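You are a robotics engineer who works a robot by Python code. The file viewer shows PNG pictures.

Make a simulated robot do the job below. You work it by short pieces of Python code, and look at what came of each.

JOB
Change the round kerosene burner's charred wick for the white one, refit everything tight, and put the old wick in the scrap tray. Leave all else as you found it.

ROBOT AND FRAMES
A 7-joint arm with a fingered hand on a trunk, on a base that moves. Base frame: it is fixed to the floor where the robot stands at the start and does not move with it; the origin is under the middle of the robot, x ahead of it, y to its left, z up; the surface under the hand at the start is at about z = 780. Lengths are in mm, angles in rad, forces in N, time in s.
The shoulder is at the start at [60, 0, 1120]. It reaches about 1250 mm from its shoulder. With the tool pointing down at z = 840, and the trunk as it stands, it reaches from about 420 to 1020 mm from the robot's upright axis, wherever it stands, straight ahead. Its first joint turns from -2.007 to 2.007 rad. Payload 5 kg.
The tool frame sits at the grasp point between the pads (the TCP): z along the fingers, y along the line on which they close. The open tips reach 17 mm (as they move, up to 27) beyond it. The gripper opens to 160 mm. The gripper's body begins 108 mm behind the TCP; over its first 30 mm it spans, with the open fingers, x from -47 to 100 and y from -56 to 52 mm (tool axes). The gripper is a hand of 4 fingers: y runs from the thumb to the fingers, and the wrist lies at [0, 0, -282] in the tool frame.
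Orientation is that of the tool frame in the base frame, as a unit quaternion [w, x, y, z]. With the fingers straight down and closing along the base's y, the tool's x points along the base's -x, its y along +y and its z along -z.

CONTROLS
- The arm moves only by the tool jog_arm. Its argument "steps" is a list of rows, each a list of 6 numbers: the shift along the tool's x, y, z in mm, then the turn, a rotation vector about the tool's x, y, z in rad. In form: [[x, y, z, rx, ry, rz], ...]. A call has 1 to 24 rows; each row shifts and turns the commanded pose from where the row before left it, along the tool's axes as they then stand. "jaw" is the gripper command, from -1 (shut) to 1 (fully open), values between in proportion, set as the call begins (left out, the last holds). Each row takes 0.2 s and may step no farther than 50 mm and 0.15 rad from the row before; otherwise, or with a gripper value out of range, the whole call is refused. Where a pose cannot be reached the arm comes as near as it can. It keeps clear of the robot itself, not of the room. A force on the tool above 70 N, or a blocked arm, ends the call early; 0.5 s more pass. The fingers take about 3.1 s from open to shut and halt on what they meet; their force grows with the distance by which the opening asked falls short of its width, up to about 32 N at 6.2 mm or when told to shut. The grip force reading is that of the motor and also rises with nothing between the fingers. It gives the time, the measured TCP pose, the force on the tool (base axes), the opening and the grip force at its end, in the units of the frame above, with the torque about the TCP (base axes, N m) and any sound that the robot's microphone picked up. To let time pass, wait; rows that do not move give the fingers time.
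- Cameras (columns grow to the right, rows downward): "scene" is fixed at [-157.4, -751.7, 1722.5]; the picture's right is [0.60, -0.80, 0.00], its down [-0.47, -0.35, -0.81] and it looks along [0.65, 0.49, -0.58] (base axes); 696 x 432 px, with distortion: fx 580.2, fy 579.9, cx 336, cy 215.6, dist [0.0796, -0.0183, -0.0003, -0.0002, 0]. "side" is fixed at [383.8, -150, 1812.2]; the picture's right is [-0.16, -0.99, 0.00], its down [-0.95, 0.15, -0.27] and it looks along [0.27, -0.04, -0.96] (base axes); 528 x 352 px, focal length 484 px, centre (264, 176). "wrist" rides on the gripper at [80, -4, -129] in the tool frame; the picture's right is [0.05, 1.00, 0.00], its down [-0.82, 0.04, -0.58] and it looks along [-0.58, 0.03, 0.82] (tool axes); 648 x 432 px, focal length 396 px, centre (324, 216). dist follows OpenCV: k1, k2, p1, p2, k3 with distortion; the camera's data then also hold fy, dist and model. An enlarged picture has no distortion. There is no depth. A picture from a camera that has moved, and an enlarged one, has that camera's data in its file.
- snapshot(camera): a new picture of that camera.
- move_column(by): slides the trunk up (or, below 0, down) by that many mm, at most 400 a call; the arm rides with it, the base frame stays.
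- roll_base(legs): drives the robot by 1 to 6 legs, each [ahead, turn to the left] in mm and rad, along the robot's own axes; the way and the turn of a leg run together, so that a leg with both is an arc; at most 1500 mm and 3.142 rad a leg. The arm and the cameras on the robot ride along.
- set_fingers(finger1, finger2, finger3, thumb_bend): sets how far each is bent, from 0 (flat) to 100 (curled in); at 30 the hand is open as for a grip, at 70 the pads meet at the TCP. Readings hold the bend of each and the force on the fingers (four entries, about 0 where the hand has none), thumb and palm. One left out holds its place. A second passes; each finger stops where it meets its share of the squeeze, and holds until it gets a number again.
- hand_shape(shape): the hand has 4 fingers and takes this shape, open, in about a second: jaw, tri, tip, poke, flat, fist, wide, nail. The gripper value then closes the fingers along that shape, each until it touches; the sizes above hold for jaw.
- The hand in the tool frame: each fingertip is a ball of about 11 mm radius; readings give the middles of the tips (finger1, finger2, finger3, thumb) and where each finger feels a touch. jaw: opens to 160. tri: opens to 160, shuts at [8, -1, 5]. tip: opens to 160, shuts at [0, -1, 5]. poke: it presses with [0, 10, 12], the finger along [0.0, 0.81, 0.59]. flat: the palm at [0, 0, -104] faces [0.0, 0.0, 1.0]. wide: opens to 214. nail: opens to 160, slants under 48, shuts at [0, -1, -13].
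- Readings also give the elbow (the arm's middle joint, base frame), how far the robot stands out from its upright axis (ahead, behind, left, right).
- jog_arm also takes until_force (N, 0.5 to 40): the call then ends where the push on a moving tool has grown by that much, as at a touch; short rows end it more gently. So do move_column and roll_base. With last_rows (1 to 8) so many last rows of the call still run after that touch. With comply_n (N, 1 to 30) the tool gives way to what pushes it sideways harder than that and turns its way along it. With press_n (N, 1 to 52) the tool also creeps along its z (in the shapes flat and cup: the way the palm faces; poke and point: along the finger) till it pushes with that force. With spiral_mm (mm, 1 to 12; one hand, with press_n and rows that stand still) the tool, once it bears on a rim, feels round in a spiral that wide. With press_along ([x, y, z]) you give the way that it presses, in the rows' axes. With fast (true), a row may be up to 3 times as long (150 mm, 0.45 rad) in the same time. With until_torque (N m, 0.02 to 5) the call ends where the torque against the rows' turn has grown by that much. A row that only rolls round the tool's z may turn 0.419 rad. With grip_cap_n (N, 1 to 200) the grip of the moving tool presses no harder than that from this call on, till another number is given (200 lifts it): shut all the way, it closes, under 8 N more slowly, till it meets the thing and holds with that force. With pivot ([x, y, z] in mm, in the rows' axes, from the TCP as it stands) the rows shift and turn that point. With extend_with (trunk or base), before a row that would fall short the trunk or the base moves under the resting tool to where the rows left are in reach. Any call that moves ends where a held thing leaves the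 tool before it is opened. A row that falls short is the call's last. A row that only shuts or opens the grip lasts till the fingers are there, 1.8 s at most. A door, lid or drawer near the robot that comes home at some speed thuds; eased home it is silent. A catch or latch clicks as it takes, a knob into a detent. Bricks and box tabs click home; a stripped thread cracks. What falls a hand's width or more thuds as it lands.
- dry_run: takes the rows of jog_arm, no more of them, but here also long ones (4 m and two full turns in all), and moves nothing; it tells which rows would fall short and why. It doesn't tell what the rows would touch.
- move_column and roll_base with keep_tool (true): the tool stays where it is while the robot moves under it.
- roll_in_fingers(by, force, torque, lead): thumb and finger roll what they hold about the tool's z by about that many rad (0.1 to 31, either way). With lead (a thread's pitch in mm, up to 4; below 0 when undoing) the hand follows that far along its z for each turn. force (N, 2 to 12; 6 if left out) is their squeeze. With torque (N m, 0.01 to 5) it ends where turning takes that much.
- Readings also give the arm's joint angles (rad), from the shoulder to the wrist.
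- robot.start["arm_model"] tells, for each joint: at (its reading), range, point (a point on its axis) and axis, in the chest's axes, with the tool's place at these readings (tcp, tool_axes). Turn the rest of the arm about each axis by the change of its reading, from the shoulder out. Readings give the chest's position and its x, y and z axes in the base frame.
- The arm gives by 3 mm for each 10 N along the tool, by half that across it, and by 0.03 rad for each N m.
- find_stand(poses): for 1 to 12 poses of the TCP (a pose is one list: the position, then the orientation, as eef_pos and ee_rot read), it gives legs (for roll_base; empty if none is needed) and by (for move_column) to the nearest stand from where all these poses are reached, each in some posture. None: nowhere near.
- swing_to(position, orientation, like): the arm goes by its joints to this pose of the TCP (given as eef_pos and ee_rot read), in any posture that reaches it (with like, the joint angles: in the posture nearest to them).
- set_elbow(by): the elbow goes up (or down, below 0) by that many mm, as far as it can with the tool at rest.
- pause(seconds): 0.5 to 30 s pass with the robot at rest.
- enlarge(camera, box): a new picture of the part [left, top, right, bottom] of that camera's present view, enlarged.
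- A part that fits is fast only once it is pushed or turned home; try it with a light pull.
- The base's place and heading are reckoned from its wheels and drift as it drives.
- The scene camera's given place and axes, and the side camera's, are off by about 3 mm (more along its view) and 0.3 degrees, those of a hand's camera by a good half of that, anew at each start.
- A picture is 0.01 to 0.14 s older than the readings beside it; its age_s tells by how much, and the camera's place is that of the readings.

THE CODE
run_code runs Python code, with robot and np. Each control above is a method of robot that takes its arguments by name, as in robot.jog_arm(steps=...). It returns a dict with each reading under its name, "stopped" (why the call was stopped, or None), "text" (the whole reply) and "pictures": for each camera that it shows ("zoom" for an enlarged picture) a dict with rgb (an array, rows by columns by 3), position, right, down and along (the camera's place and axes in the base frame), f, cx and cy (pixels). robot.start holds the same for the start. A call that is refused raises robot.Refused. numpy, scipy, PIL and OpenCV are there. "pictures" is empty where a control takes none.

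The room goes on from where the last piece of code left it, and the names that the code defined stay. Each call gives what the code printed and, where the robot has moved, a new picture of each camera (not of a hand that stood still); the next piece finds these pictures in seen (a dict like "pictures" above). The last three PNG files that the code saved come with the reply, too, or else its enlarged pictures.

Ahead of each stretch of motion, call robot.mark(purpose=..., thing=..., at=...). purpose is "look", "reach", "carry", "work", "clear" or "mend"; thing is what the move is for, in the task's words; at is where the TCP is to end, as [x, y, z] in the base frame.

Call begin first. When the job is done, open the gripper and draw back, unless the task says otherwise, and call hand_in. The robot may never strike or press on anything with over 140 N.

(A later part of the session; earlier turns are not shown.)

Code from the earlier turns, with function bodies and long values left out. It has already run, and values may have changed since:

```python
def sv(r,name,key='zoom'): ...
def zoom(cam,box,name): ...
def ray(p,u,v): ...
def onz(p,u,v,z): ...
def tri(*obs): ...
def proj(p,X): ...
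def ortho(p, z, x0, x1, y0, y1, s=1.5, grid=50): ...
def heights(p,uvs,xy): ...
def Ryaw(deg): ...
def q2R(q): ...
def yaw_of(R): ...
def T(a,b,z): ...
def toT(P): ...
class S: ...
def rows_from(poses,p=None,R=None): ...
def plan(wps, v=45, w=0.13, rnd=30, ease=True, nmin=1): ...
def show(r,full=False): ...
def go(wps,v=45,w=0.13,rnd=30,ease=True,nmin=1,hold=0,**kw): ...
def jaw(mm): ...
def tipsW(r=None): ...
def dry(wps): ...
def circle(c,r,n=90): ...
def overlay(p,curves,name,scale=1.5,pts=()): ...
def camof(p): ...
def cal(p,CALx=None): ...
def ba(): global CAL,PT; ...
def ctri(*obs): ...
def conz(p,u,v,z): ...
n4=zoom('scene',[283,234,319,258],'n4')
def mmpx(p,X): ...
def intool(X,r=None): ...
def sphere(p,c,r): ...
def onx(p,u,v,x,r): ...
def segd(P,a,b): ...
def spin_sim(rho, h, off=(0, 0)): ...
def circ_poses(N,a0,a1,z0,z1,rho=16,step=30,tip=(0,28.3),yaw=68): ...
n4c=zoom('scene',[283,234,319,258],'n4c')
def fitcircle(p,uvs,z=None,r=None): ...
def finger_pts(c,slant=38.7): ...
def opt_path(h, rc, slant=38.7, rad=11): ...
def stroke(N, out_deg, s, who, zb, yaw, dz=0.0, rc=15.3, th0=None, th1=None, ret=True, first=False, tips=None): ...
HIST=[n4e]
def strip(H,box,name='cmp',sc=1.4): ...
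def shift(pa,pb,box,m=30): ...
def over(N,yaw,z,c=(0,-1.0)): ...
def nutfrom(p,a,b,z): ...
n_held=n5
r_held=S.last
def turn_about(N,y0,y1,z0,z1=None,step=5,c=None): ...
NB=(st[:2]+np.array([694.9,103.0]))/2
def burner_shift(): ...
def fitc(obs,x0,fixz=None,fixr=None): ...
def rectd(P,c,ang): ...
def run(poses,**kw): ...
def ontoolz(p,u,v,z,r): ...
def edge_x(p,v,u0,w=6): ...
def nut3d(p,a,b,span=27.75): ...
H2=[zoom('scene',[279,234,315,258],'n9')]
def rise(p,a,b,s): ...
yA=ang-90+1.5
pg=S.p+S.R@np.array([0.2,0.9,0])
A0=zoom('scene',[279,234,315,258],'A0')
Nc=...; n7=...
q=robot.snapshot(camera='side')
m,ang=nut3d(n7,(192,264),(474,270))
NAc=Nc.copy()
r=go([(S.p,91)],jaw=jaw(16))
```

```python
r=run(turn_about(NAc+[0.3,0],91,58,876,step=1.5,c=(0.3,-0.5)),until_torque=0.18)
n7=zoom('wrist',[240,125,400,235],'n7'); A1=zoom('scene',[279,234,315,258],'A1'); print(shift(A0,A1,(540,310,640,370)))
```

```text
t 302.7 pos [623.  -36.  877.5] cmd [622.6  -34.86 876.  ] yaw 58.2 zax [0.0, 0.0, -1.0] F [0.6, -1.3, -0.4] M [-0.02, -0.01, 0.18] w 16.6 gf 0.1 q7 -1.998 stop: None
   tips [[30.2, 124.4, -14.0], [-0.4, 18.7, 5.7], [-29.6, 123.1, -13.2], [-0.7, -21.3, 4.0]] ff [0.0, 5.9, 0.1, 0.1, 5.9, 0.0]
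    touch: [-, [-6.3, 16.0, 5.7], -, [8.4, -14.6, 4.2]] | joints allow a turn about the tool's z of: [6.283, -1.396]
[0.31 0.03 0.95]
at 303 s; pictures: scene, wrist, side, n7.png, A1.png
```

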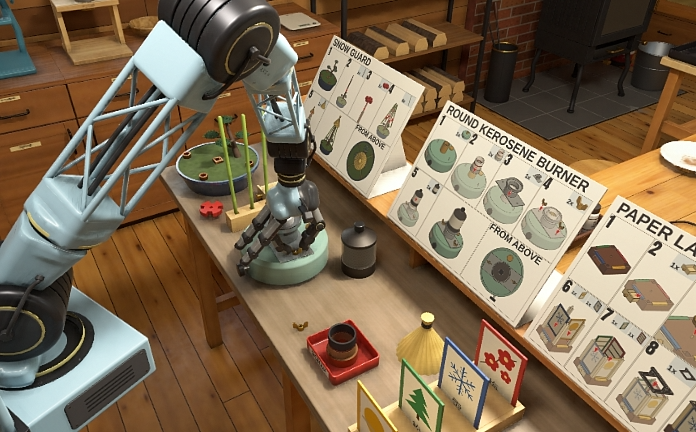

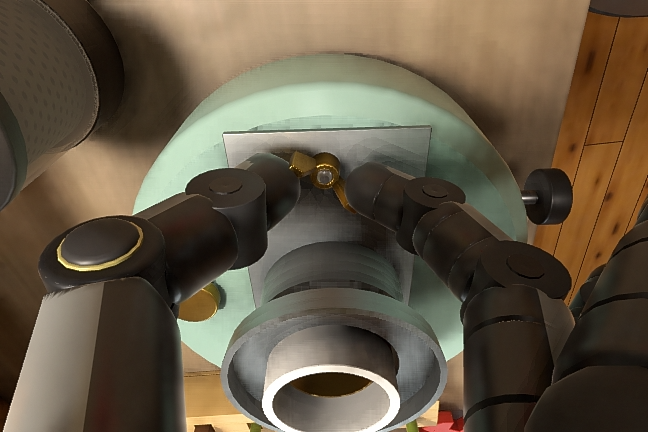

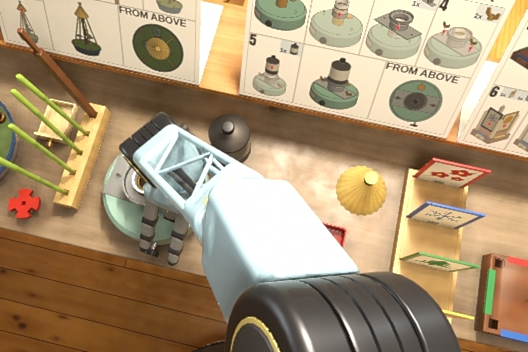

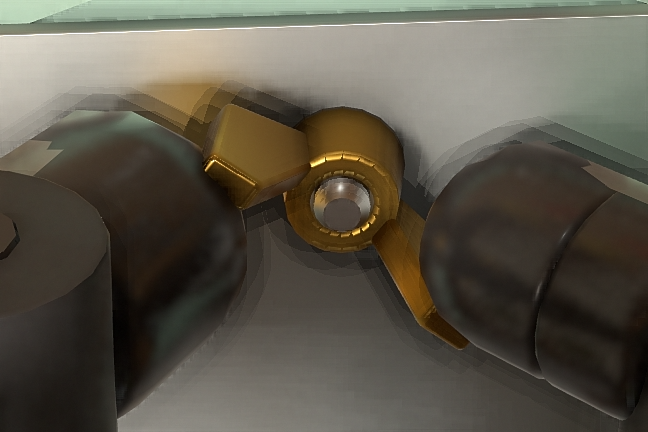

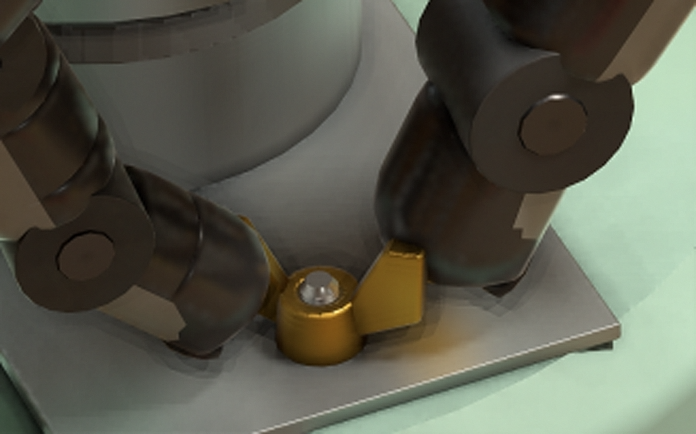

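```python
def hub_edges(p,xs=(312,330)):
    im=p['rgb'].astype(float)[:,xs[0]:xs[1]].mean(1); y=im[:,0]-im[:,2]
    lum=im.sum(1)+1
    def cross(a,b,up):
        seg=y[a:b]; g=np.diff(seg)*(1 if up else -1); k=g.argmax(); lo,hi=max(k-3,0),min(k+4,len(g)); w=np.clip(g[lo:hi],0,None)
        return a+0.5+(np.arange(lo,hi)*w).sum()/w.sum()
    return cross(232,272,True),cross(332,375,False)
def wing_angle(p):
    im=p['rgb'].astype(float); m=((im[...,0]-im[...,2])>45)
    return m
for nm,L in (('undo',HIST),('do',H2+[A0,A1])):
    for i,p in enumerate(L): print(nm,i,np.round(hub_edges(p),2))
print('start',np.round(hub_edges(n4,(329,347)),2),'202deg',np.round(hub_edges(n4c,(329,347)),2))
strip([HIST[0],H2[3],A0,A1],(250,230,390,380),sc=2.4)
```

```text
undo 0 [259.13 358.45]
undo 1 [253.78 353.61]
undo 2 [248.59 348.39]
undo 3 [242.9  342.74]
undo 4 [242.89 342.73]
do 0 [245.17 345.32]
do 1 [249.76 350.46]
do 2 [255.25 355.5 ]
do 3 [260.46 360.51]
do 4 [263.25 363.1 ]
do 5 [263.5  365.12]
do 6 [265.16 365.02]
do 7 [265.89 365.19]
do 8 [265.86 365.29]
do 9 [265.98 365.35]
start [264.56 348.56] 202deg [261.43 369.88]
at 303 s; pictures: cmp.png
```

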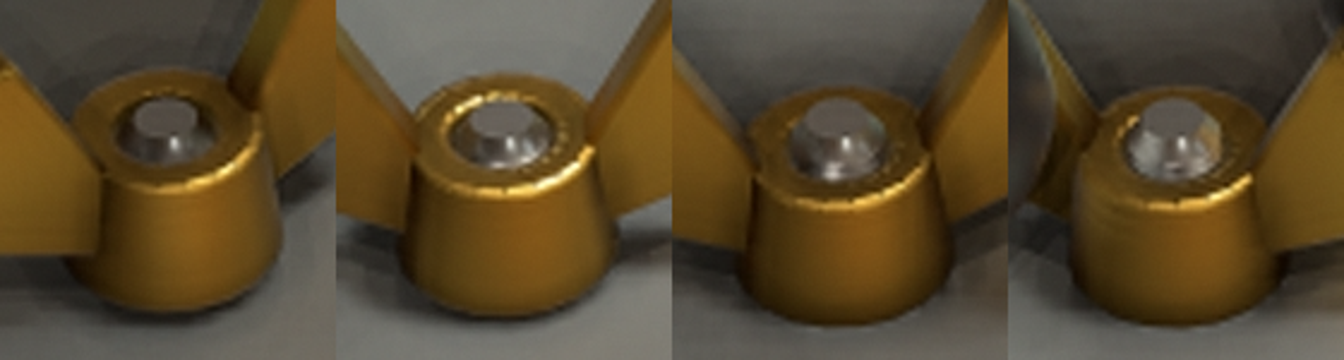

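```python
robot.mark(purpose='clear',thing='near wing nut',at=[622,-35,905])
r=go([(S.p,58)],jaw=jaw(43))
N2=np.array([499.5,-153.3]); pg=over(N2,44.2,811,c=(1.5,-0.8))
robot.mark(purpose='reach',thing='far wing nut',at=[pg[0],pg[1],800])
r=go([(np.r_[S.p[:2],905],58),(np.r_[pg[:2],895],44.2),(pg,44.2)],v=32,rnd=25,hold=1)
n5=zoom('wrist',[240,110,400,220],'n5'); A2=zoom('scene',[279,234,315,258],'A2')
```

```text
t 303.9 pos [623.  -35.8 877.4] cmd [622.6  -34.86 876.  ] yaw 57.9 zax [0.0, 0.0, -1.0] F [-1.0, 0.4, 0.3] M [-0.02, -0.04, 0.0] w 44.3 gf 0.1 q7 -1.995 stop: None
   tips [[30.2, 124.4, -14.0], [0.2, 32.0, 5.8], [-29.6, 123.1, -13.2], [0.2, -34.8, 3.9]] ff [0.1, 0.0, 0.0, 0.0, 0.0, 0.1]
    mean force: [-0.11, -0.44, -0.13] | joints allow a turn about the tool's z of: [6.283, -1.396]
t 306.5 pos [ 500.6 -152.9  810.7] cmd [ 500.02 -151.68  811.  ] yaw 44.2 zax [-0.003, 0.003, -1.0] F [-0.2, -0.1, -0.4] M [0.03, -0.01, 0.02] w 43.9 gf 0.1 q7 -1.868 stop: None
   tips [[30.2, 124.4, -14.0], [0.2, 32.0, 5.8], [-29.6, 123.1, -13.2], [-0.6, -34.0, 3.8]] ff [0.0, 0.0, 0.0, 0.0, 0.0, 0.1]
    joints allow a turn about the tool's z of: [6.283, -1.396]
at 306 s; pictures: scene, wrist, side, n5.png, A2.png
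```

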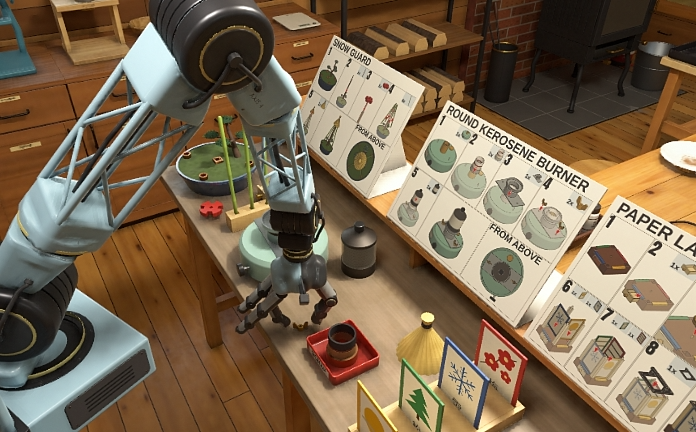

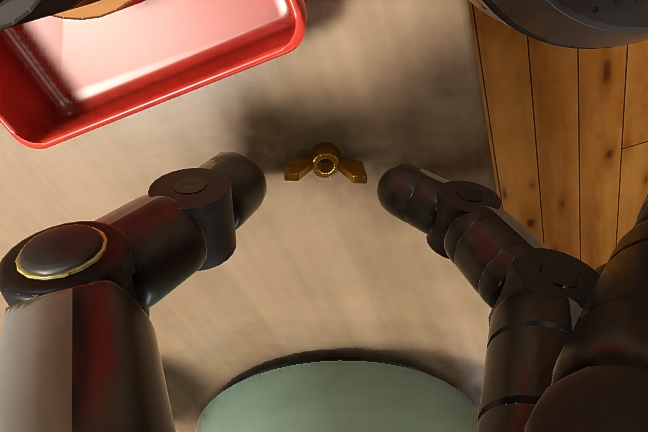

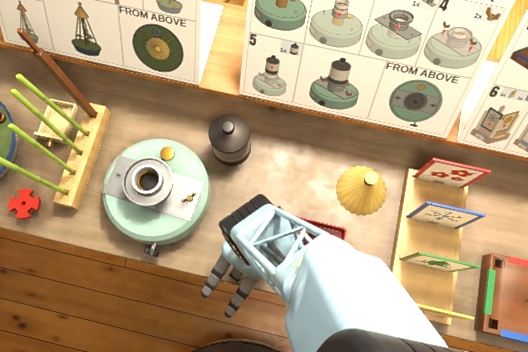

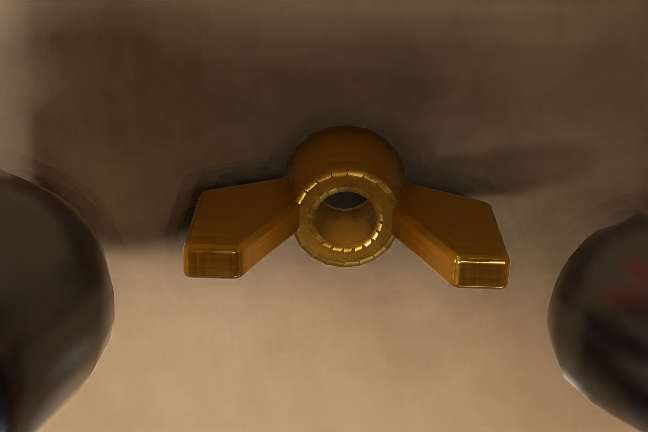

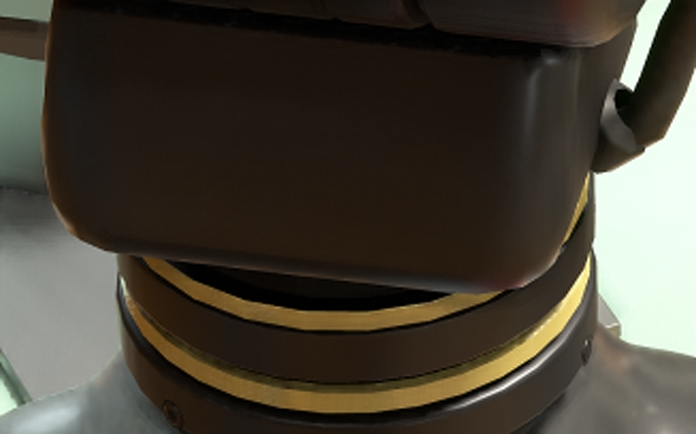

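```python
m,ang=nut3d(n5,(212,264),(482,275)); print(intool(m),ang)
d=S.R@(intool(m)-[1.5,-0.4,0]); pg=np.r_[S.p[:2]+0.85*d[:2],800.4]; print(pg)
r=go([(pg,44.4)],v=3,nmin=4,jaw=jaw(38))
n5=zoom('wrist',[240,125,400,235],'n5')
```

```text
[1.29 1.25 9.49] 134.04082955080926
[ 499.16 -150.55  800.4 ]
t 308.1 pos [ 499.5 -153.3  801.6] cmd [ 499.16 -150.55  800.4 ] yaw 44.2 zax [-0.002, 0.004, -1.0] F [0.5, -0.1, 0.5] M [0.03, -0.02, -0.03] w 37.8 gf 0.1 q7 -1.838 stop: None
   tips [[30.3, 118.8, -9.8], [0.5, 28.9, 6.0], [-28.8, 125.0, -15.5], [0.3, -32.2, 4.3]] ff [0.1, 0.0, 0.0, 0.1, 0.0, 0.0]
    joints allow a turn about the tool's z of: [6.283, -1.396]
at 308 s; pictures: scene, wrist, side, n5.png
```

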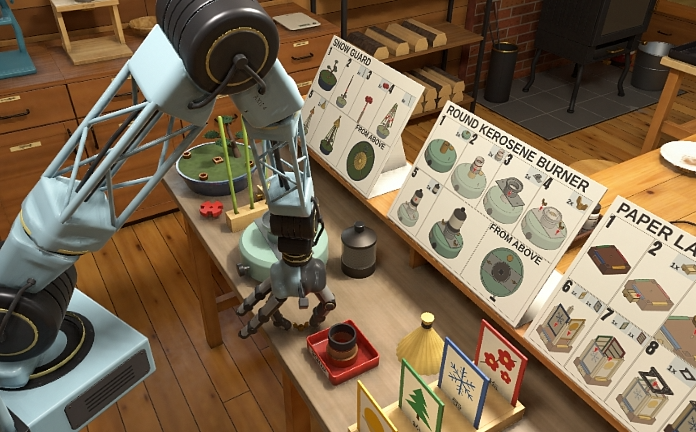

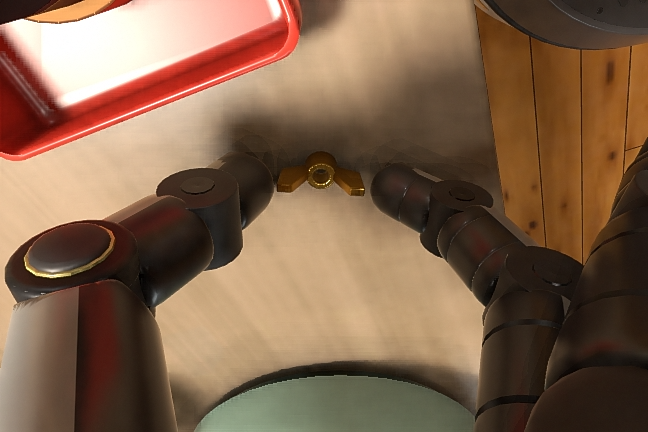

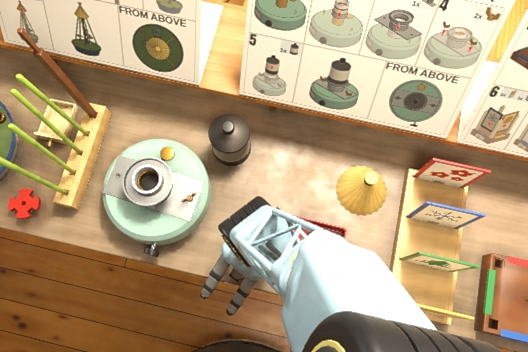

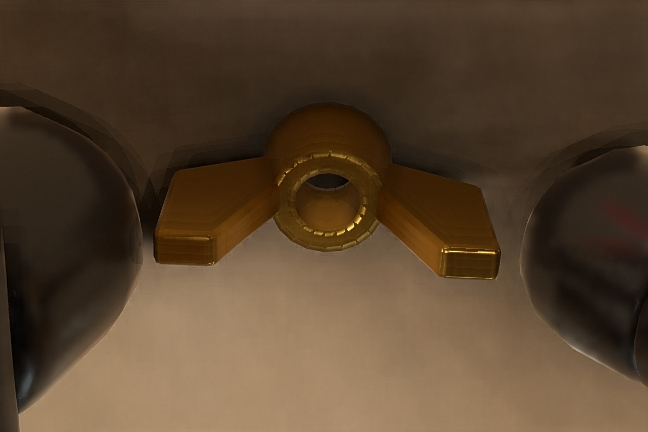

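```python
r=go([(S.p+[0,0,-0.7],44.4)],hold=6,jaw=-1,grip_cap_n=9)
n5=zoom('wrist',[240,125,400,235],'n5')
if r['finger forces'][1]>5 and r['finger forces'][4]>5 and r['grip_width']>26:
    robot.mark(purpose='carry',thing='far wing nut',at=[NB[0],NB[1],878])
    pa=over(NB,84,893,c=(0.3,-0.6))
    r=go([(np.r_[S.p[:2],905],48),(T(-50,-100,962),66),(np.r_[pa[:2],962],84),(pa,84)],v=34,w=0.1,rnd=25,hold=1)
    n6=zoom('wrist',[240,115,400,225],'n6')
```

```text
t 310.2 pos [ 499.2 -151.5  800. ] cmd [ 499.16 -150.55  799.7 ] yaw 44.2 zax [-0.002, 0.004, -1.0] F [0.1, -0.8, -0.8] M [0.01, 0.02, 0.02] w 30.2 gf 8.8 q7 -1.834 stop: None
   tips [[30.1, 96.9, 2.8], [-0.1, 25.0, 6.2], [-29.2, 96.5, 4.6], [0.0, -26.8, 3.8]] ff [0.1, 7.4, 0.0, 0.1, 7.5, 0.1]
    mean force: [0.07, 0.01, 0.07] | touch: [-, [-0.2, 17.2, 5.6], -, [-0.2, -16.1, 3.1]] | joints allow a turn about the tool's z of: [6.283, -1.396]
t 314.0 pos [694.7 102.  893.7] cmd [693.57 103.73 893.  ] yaw 83.9 zax [0.004, -0.002, -1.0] F [0.1, 0.6, -0.5] M [-0.01, -0.02, -0.02] w 30.2 gf 9.1 q7 -2.232 stop: None
   tips [[30.3, 95.1, 4.5], [-0.1, 25.0, 6.2], [-29.6, 93.9, 4.6], [0.0, -26.8, 3.8]] ff [0.0, 7.4, 0.0, 0.0, 7.3, 0.1]
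    touch: [-, [0.5, 16.2, 4.9], -, [-0.9, -17.6, 2.5]] | joints allow a turn about the tool's z of: [6.283, -1.047]
at 314 s; pictures: scene, wrist, side, n5.png, n6.png
```

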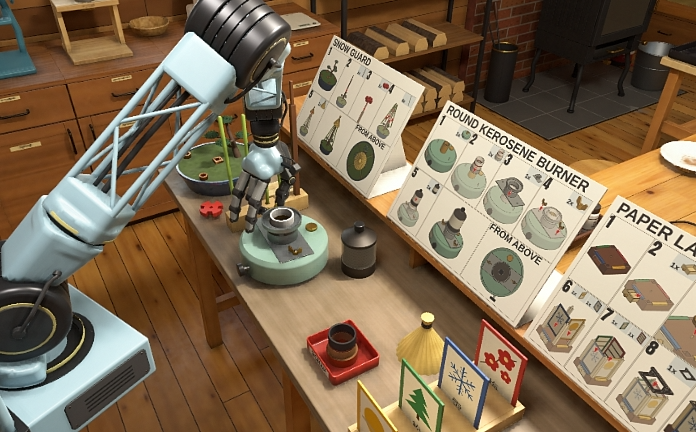

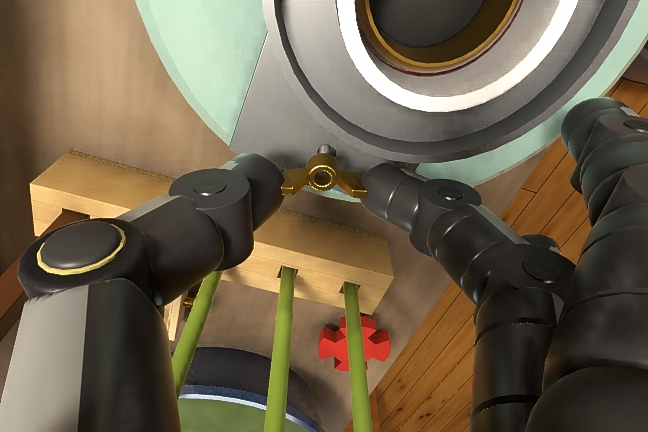

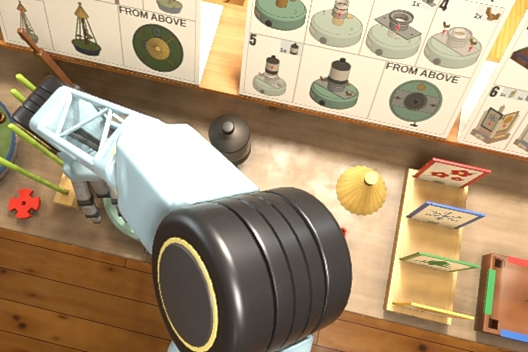

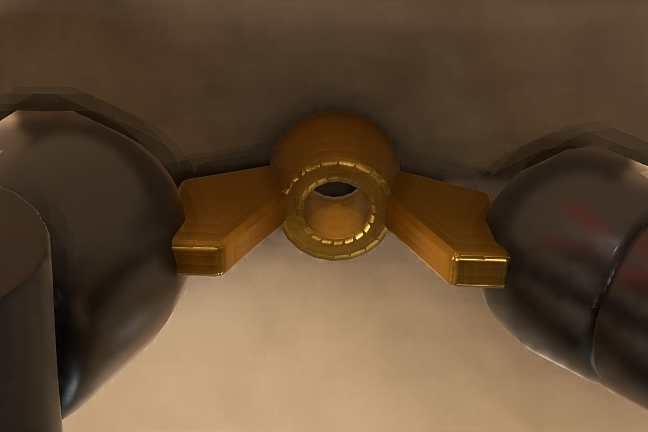

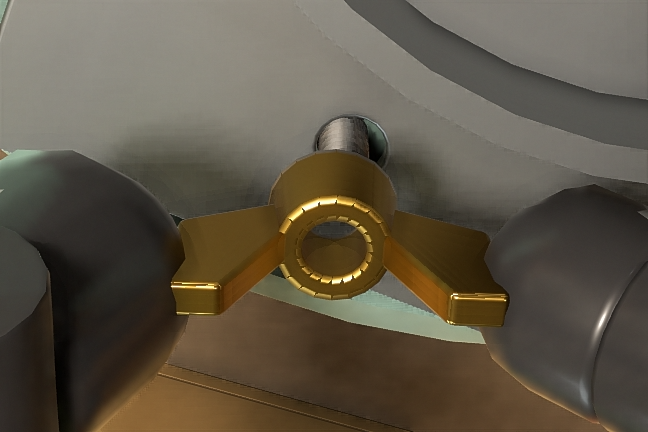

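```python
def offs(p,r_,stud,nut,nz):
    s_=intool(conz(p,*stud,849.8),r_)-[3,0,0]; n_=ontoolz(p,*nut,nz,r_)-[6.8,0,0]; return s_,n_,(s_-n_)[:2]
print('ref near',offs(n_held,r_held,(327,66),(328,117),19.7))
o=offs(n6,S.last,(345,117),(334,151),21.0); print('now',o)
```

```text
ref near (array([-0.49, -0.95, 42.9 ]), array([ 0.52, -1.  , 19.7 ]), array([-1.02,  0.05]))
now (array([-3.54,  0.61, 43.9 ]), array([-0.51, -1.02, 21.  ]), array([-3.03,  1.63]))
at 314 s; pictures: none, as the robot has not moved
```

```python
pa=S.p+S.R@np.array([-1.7,1.3,0]); pa[2]=886.8
r=go([(pa,84)],v=2.5,hold=1)
n6=zoom('wrist',[270,135,370,205],'n6')
```

```text
t 315.3 pos [693. 105. 888.] cmd [692.45 105.56 886.8 ] yaw 83.9 zax [0.004, -0.002, -1.0] F [-0.5, 0.0, -0.1] M [-0.01, 0.03, -0.01] w 30.2 gf 9.0 q7 -2.222 stop: None
   tips [[30.3, 95.1, 4.5], [-0.1, 25.0, 6.2], [-29.6, 93.9, 4.6], [0.0, -26.8, 3.8]] ff [0.1, 7.4, 0.0, 0.0, 7.3, 0.1]
    touch: [-, [0.7, 16.3, 5.1], -, [-0.5, -17.0, 3.1]] | joints allow a turn about the tool's z of: [6.283, -1.047]
at 315 s; pictures: scene, wrist, side, n6.png
```

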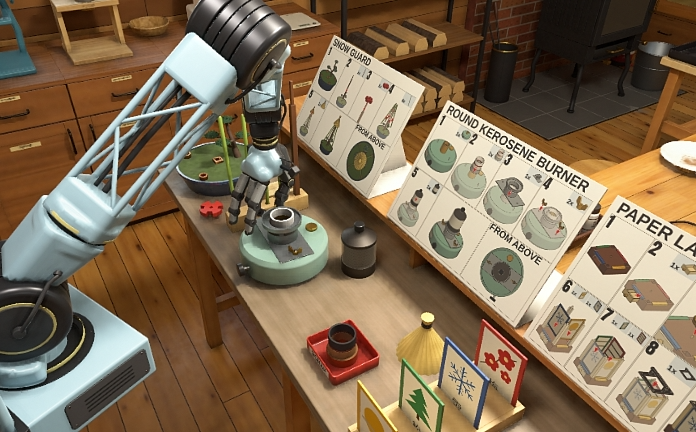

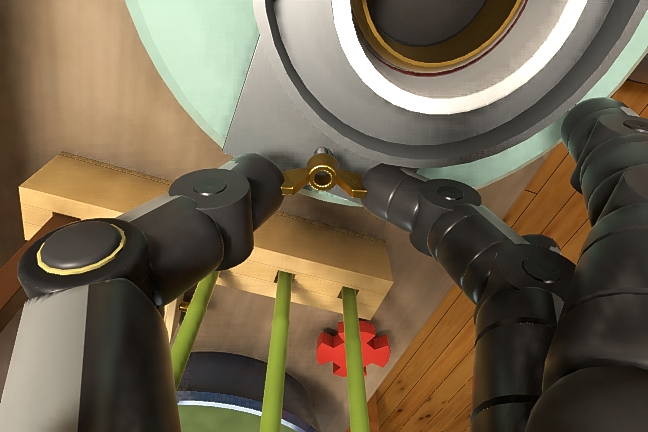

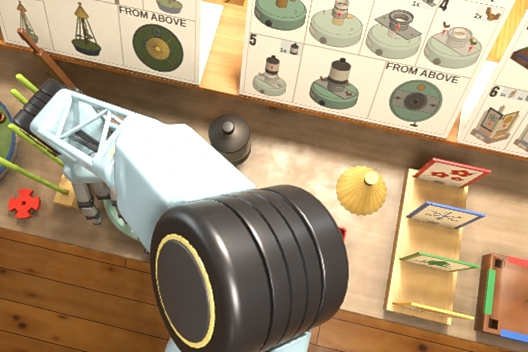

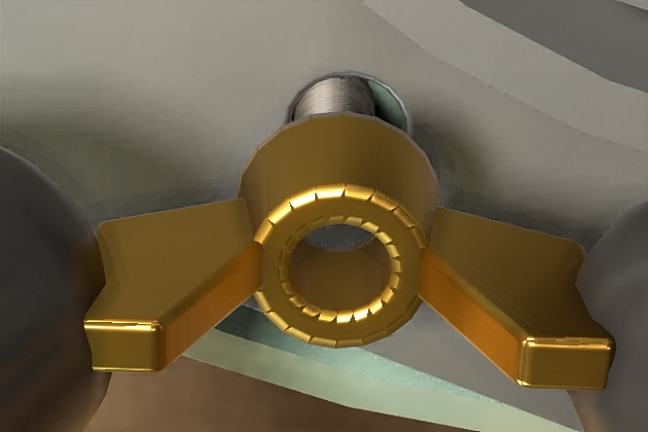

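```python
o=offs(n6,S.last,(336,77),(339,113),21.0); print('now',o)
print('near, before it went on',ontoolz(n6,340,71,887.4-849.8,S.last)-[3,0,0],ontoolz(n6,334,121,20.4,S.last)-[6.8,0,0])
pa=S.p+S.R@np.array([-0.7,-0.1,0])
r=go([(np.r_[pa[:2],886.0],84),(np.r_[pa[:2],872],84)],v=1.5,rnd=0.3,ease=False,until_force=3)
n6=zoom('wrist',[270,135,370,205],'n6')
```

```text
now (array([-1.61, -1.74, 38.21]), array([ 0.2 , -1.76, 21.  ]), array([-1.81,  0.02]))
near, before it went on [-0.82 -1.48 37.6 ] [-0.11 -2.08 20.4 ]
t 318.2 pos [691.1 105.5 874.9] cmd [692.62 106.25 874.9 ] yaw 83.9 zax [0.004, -0.002, -1.0] F [-1.5, 0.9, 0.7] M [0.01, 0.32, 0.05] w 28.7 gf 9.4 q7 -2.21 stop: stopped in row 11: the force on the tool changed by as much as was asked; the commanded pose now lies on the row's line, as far along as the tool got
   tips [[30.3, 95.1, 4.5], [0.6, 23.1, 4.5], [-29.6, 93.9, 4.6], [0.3, -25.6, 3.6]] ff [0.0, 7.8, 0.0, 0.0, 0.1, 0.0]
    touch: [-, [0.0, 15.7, 5.2], -, -] | joints allow a turn about the tool's z of: [6.283, -1.047] | stopped in row 11: the force on the tool changed by as much as was asked; the commanded pose now lies on the row's line, as far along as the tool got
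at 318 s; pictures: scene, wrist, side, n6.png
```

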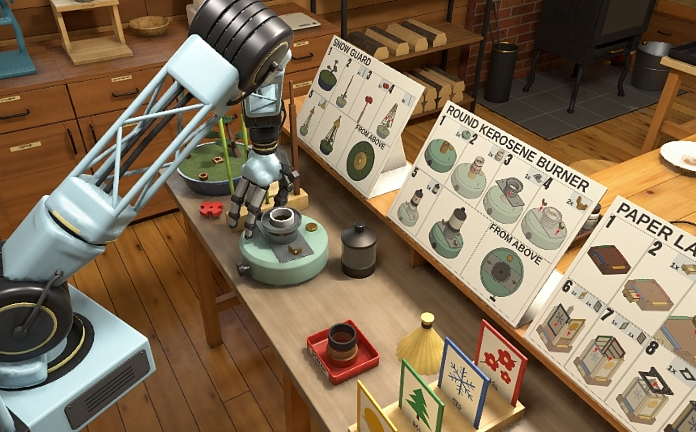

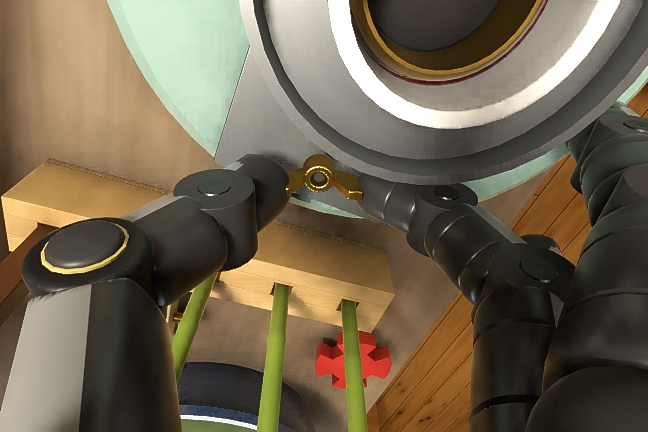

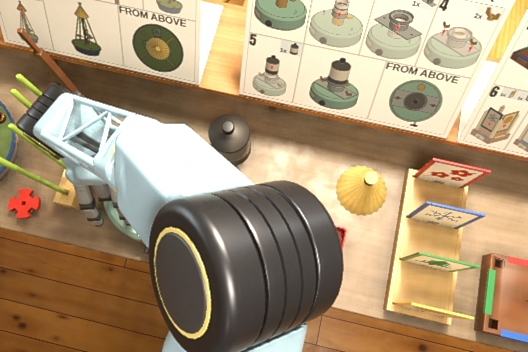

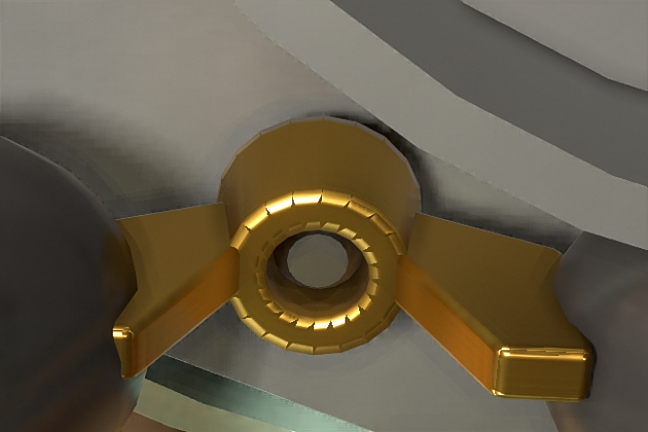

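```python
r=show(robot.pause(seconds=0.5))
n6=zoom('wrist',[270,135,370,205],'n6'); S1=zoom('scene',[205,110,335,290],'S1')
```

```text
t 318.7 pos [691.5 105.4 875.1] cmd [692.62 106.25 874.9 ] yaw 83.9 zax [0.003, -0.0, -1.0] F [-0.2, 0.7, 1.5] M [0.04, 0.06, -0.04] w 27.5 gf 9.1 q7 -2.211 stop: None
   tips [[30.3, 95.1, 4.5], [-0.3, 23.9, 6.6], [-29.6, 93.9, 4.6], [0.3, -25.6, 3.6]] ff [0.1, 7.9, 0.0, 0.1, 7.3, 0.0]
    mean force: [-0.89, 0.33, 0.89] | touch: [-, [0.5, 15.1, 4.6], -, [0.0, -18.3, 2.1]]
at 319 s; pictures: scene, wrist, side, n6.png, S1.png
```

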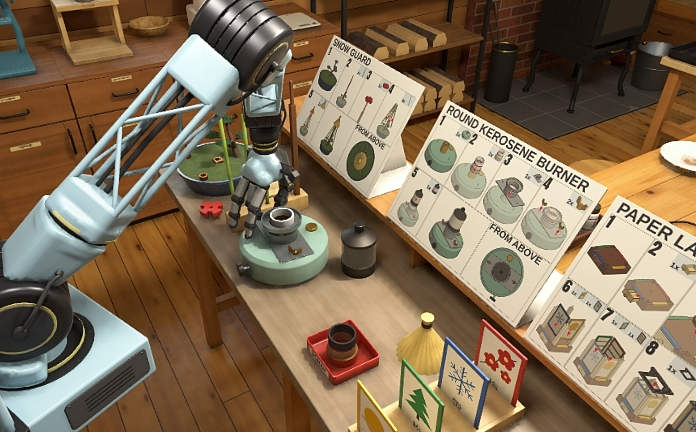

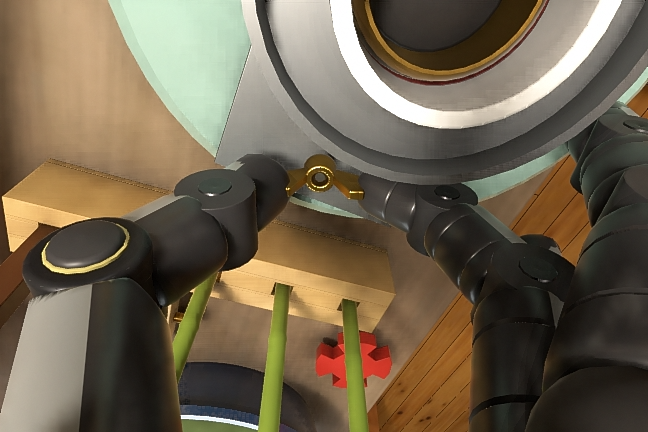

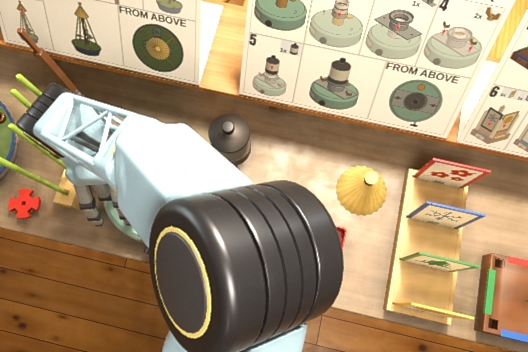

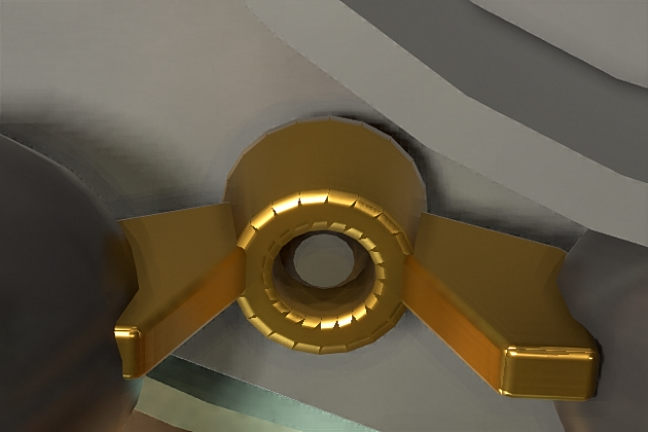

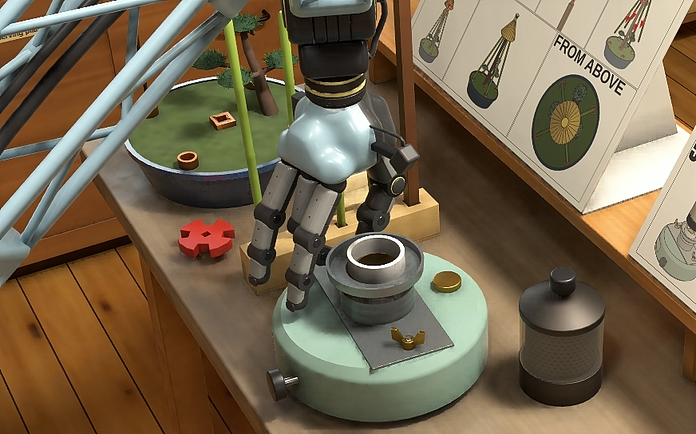

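```python
robot.mark(purpose='work',thing='far wing nut',at=[NB[0],NB[1],876])
Nc=(S.p+S.R@np.array([0.3,-1.2,0]))[:2]+[0.3,-0.6]
poses=turn_about(Nc,84,48,S.p[2]-0.3,S.p[2]-0.5,step=6,c=(0.3,-1.2))
r=run(poses,until_force=7)
n6=zoom('wrist',[270,135,370,205],'n6')
r=go([(S.p,48)],jaw=jaw(43))
S0=zoom('scene',[225,185,335,290],'S0')
r=go([(S.p+[0,0,23],50),(over(NB,63,901,c=(6,10)),63)],v=12,w=0.12,rnd=5,jaw=jaw(38))
n7=zoom('wrist',[260,80,460,220],'n7')
```

```text
t 320.9 pos [694.  105.3 875.2] cmd [693.39 106.25 874.4 ] yaw 48.1 zax [0.003, 0.003, -1.0] F [1.1, 1.6, 3.6] M [0.01, 0.03, 0.04] w 27.0 gf 8.5 q7 -1.689 stop: None
   tips [[30.3, 95.1, 4.5], [-0.3, 23.9, 6.6], [-29.6, 93.9, 4.6], [0.1, -25.2, 4.2]] ff [0.1, 7.6, 0.0, 0.1, 8.2, 0.1]
    touch: [-, [-0.3, 15.2, 4.7], -, [0.1, -17.8, 3.0]] | joints allow a turn about the tool's z of: [6.109, -1.571]
t 322.4 pos [693.6 104.7 873.3] cmd [693.39 106.25 874.4 ] yaw 48.0 zax [0.001, 0.003, -1.0] F [-0.1, 0.1, 0.1] M [0.03, 0.02, -0.03] w 43.9 gf 0.1 q7 -1.688 stop: None
   tips [[30.6, 123.8, -13.0], [-0.1, 32.0, 5.8], [-30.3, 124.2, -13.7], [-0.1, -34.1, 3.8]] ff [0.1, 0.1, 0.1, 0.1, 0.0, 0.0]
    mean force: [0.5, 0.5, 1.08] | joints allow a turn about the tool's z of: [6.109, -1.571]
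t 324.1 pos [705.6 103.4 900.7] cmd [705.76 104.18 901.  ] yaw 62.9 zax [0.001, 0.003, -1.0] F [0.6, 0.3, -1.1] M [-0.03, 0.01, 0.0] w 37.0 gf 0.1 q7 -1.95 stop: None
   tips [[30.6, 124.5, -15.3], [0.0, 29.0, 5.7], [-30.1, 122.2, -12.4], [-0.6, -30.1, 4.9]] ff [0.1, 0.1, 0.1, 0.1, 0.1, 0.0]
    joints allow a turn about the tool's z of: [6.283, -1.396]
at 324 s; pictures: scene, wrist, side, n6.png, S0.png, n7.png
```

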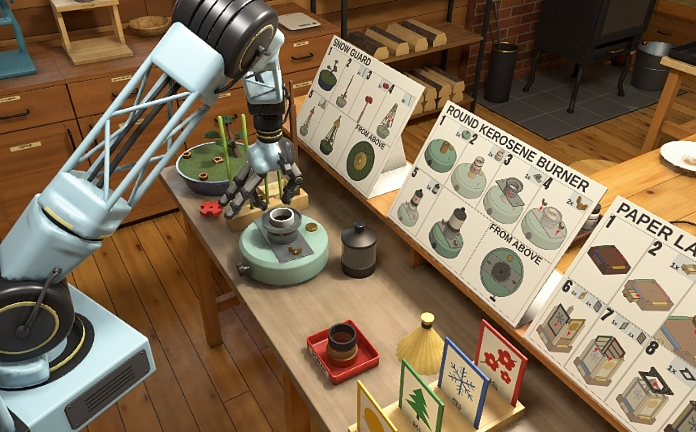

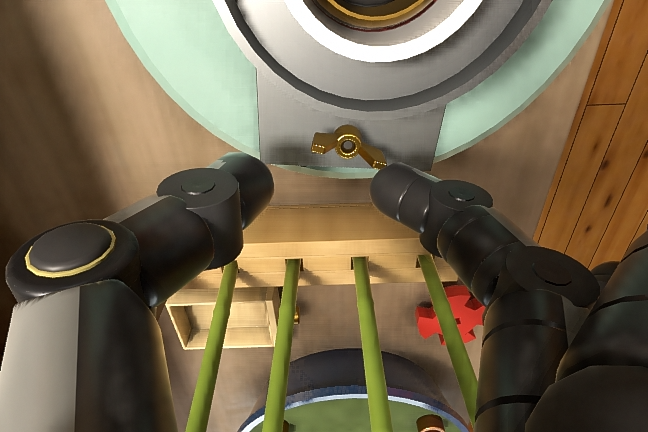

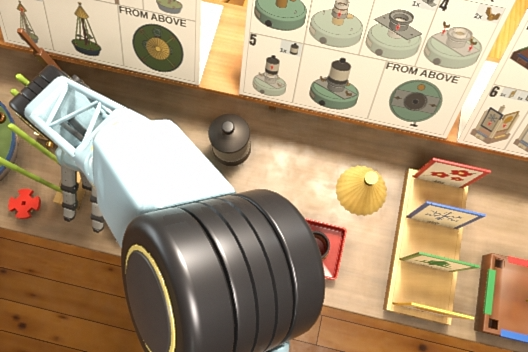

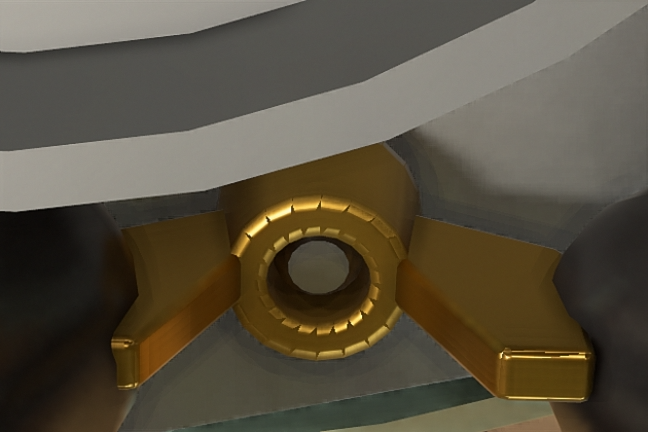

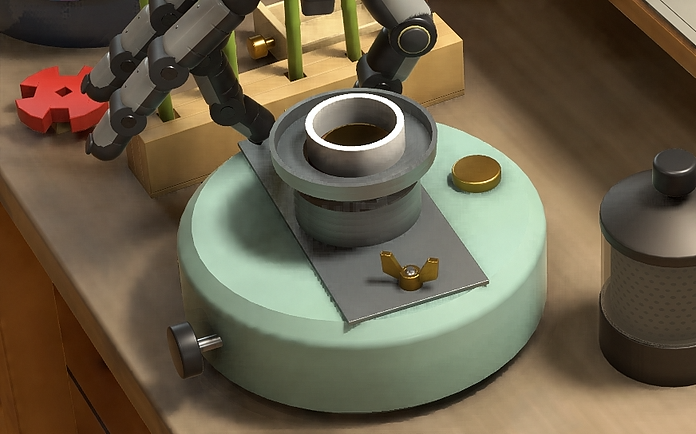

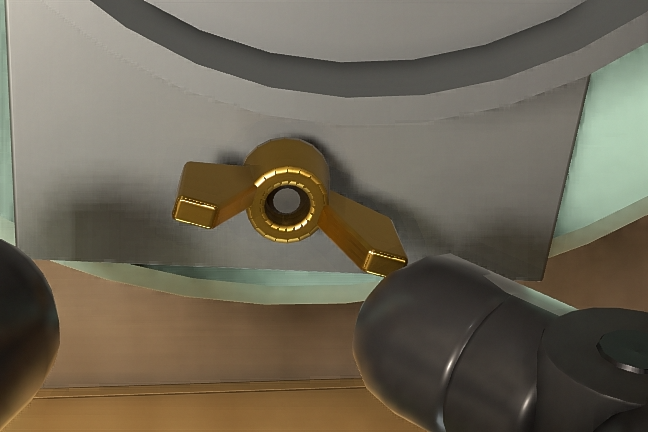

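```python
m,ang=nutfrom(n7,(195,212),(385,264),877.2); st=conz(n7,286,201,864); print(st,'rise',rise(n7,(195,212),(385,264),(286,201)))
NB=(NB+st[:2])/2; print(NB)
upB=4.1; HF=[]
poses=stroke(NB,63,-1,'f',852.3+upB,63,dz=-0.5)+stroke(NB,63,-1,'f',852.3+upB-0.5,63,dz=-0.5); upB-=1
r=run(poses); burner_shift(); HF.append(zoom('wrist',[320,95,480,205],'n7'))
```

```text
mid [694.57 103.79 877.2 ] tool [ 4.73  9.99 23.49] span 27.74 angle 138.8
[694.86 104.36 864.  ] rise 11.999999999994543
[694.49 103.87]
t 328.9 pos [729.   87.  896.9] cmd [729.27  88.58 899.1 ] yaw 62.9 zax [0.001, 0.005, -1.0] F [0.2, -0.3, 0.6] M [-0.01, -0.02, 0.0] w 36.2 gf 0.1 q7 -1.99 stop: None
   tips [[30.6, 124.5, -15.3], [-0.2, 27.8, 5.6], [-30.1, 122.2, -12.4], [-0.6, -30.1, 4.9]] ff [0.0, 0.0, 0.0, 0.0, 0.0, 0.0]
    joints allow a turn about the tool's z of: [6.283, -1.222]
burner px [ 0.   -0.02  0.99 -0.   -0.    1.  ]
at 329 s; pictures: scene, wrist, side, S1.png, n7.png
```

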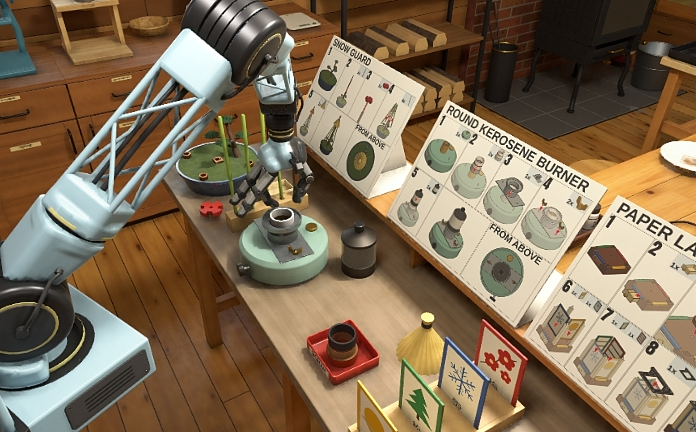

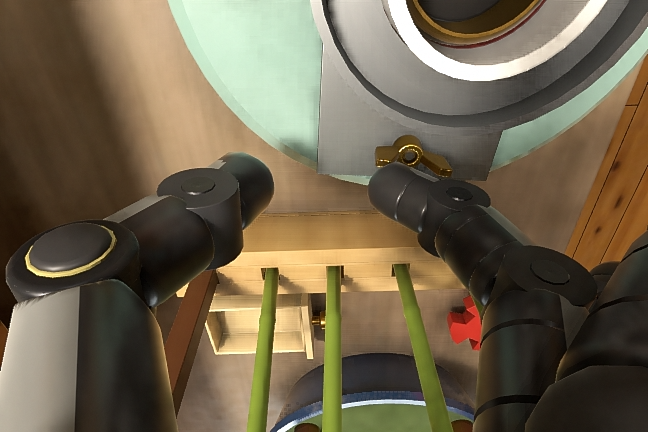

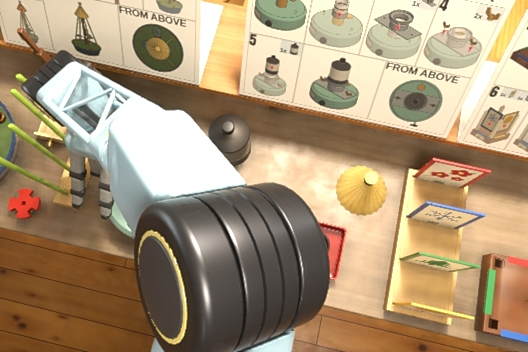

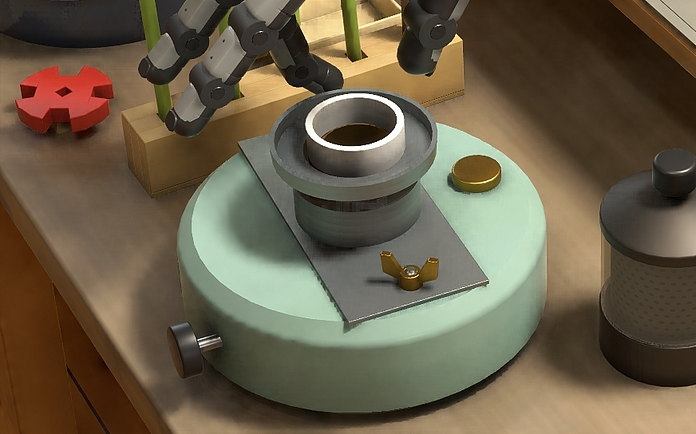

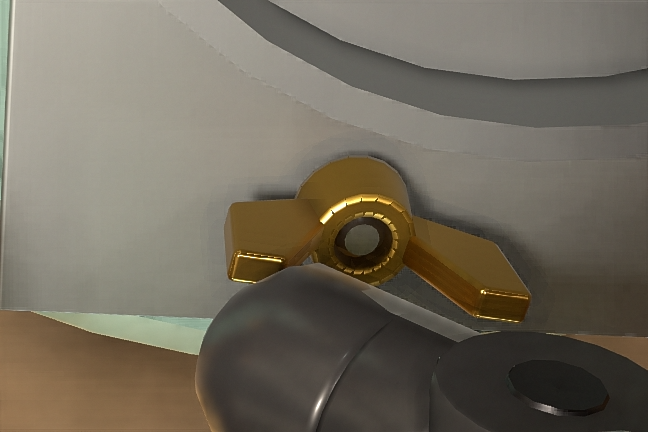

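```python
print(rise(HF[0],(256,268),(503,306),(362,240))); nutfrom(HF[0],(256,268),(503,306),876)
for n in (2,2,1):
    poses=[]
    for j in range(n):
        poses+=stroke(NB,63,-1,'f',852.3+upB,63,dz=-0.5,th0=12); upB-=0.5
    r=run(poses); b=burner_shift(); HF.append(zoom('wrist',[320,95,480,205],'n7'))
    if r['stopped'] or b>3: break
strip(HF,(200,130,550,340),sc=0.95); print(upB)
```

```text
11.399999999995089
mid [693.59 103.38 876.  ] tool [ 1.64 38.96 20.94] span 28.27 angle 145.9
t 333.8 pos [728.   86.7 896.8] cmd [728.11  88.95 898.  ] yaw 62.9 zax [0.001, 0.005, -1.0] F [0.1, 0.5, -0.4] M [0.01, 0.01, 0.01] w 37.4 gf 0.0 q7 -1.979 stop: None
   tips [[30.6, 124.5, -15.3], [-0.2, 27.8, 5.6], [-30.1, 122.2, -12.4], [-0.6, -30.1, 4.9]] ff [0.1, 0.0, 0.0, 0.1, 0.0, 0.0]
    joints allow a turn about the tool's z of: [6.283, -1.222]
burner px [-0.   -0.03  0.99  0.    0.    1.  ]
t 338.6 pos [728.6  86.9 895.7] cmd [728.11  88.95 897.  ] yaw 62.9 zax [0.001, 0.005, -1.0] F [0.2, 0.6, 0.0] M [-0.01, 0.0, -0.01] w 35.5 gf 0.1 q7 -1.981 stop: None
   tips [[30.6, 124.5, -15.3], [-0.2, 27.8, 5.6], [-30.1, 122.2, -12.4], [-0.6, -30.1, 4.9]] ff [0.0, 0.0, 0.0, 0.0, 0.1, 0.0]
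    joints allow a turn about the tool's z of: [6.283, -1.222]
burner px [-0.01 -0.03  0.99  0.01 -0.    1.  ]
t 341.3 pos [727.2  88.4 894.4] cmd [728.11  88.95 896.5 ] yaw 62.9 zax [0.002, 0.004, -1.0] F [0.6, 0.6, 0.0] M [-0.03, 0.01, -0.01] w 35.9 gf 0.1 q7 -1.977 stop: None
   tips [[30.6, 124.5, -15.3], [0.7, 28.9, 6.4], [-30.1, 122.2, -12.4], [-0.6, -30.1, 4.9]] ff [0.1, 0.0, 0.1, 0.1, 0.0, 0.1]
    joints allow a turn about the tool's z of: [6.283, -1.222]
burner px [-0.01 -0.03  0.99  0.01 -0.01  0.99]
0.5999999999999996
at 341 s; pictures: scene, wrist, side, S1.png, n7.png, cmp.png
```

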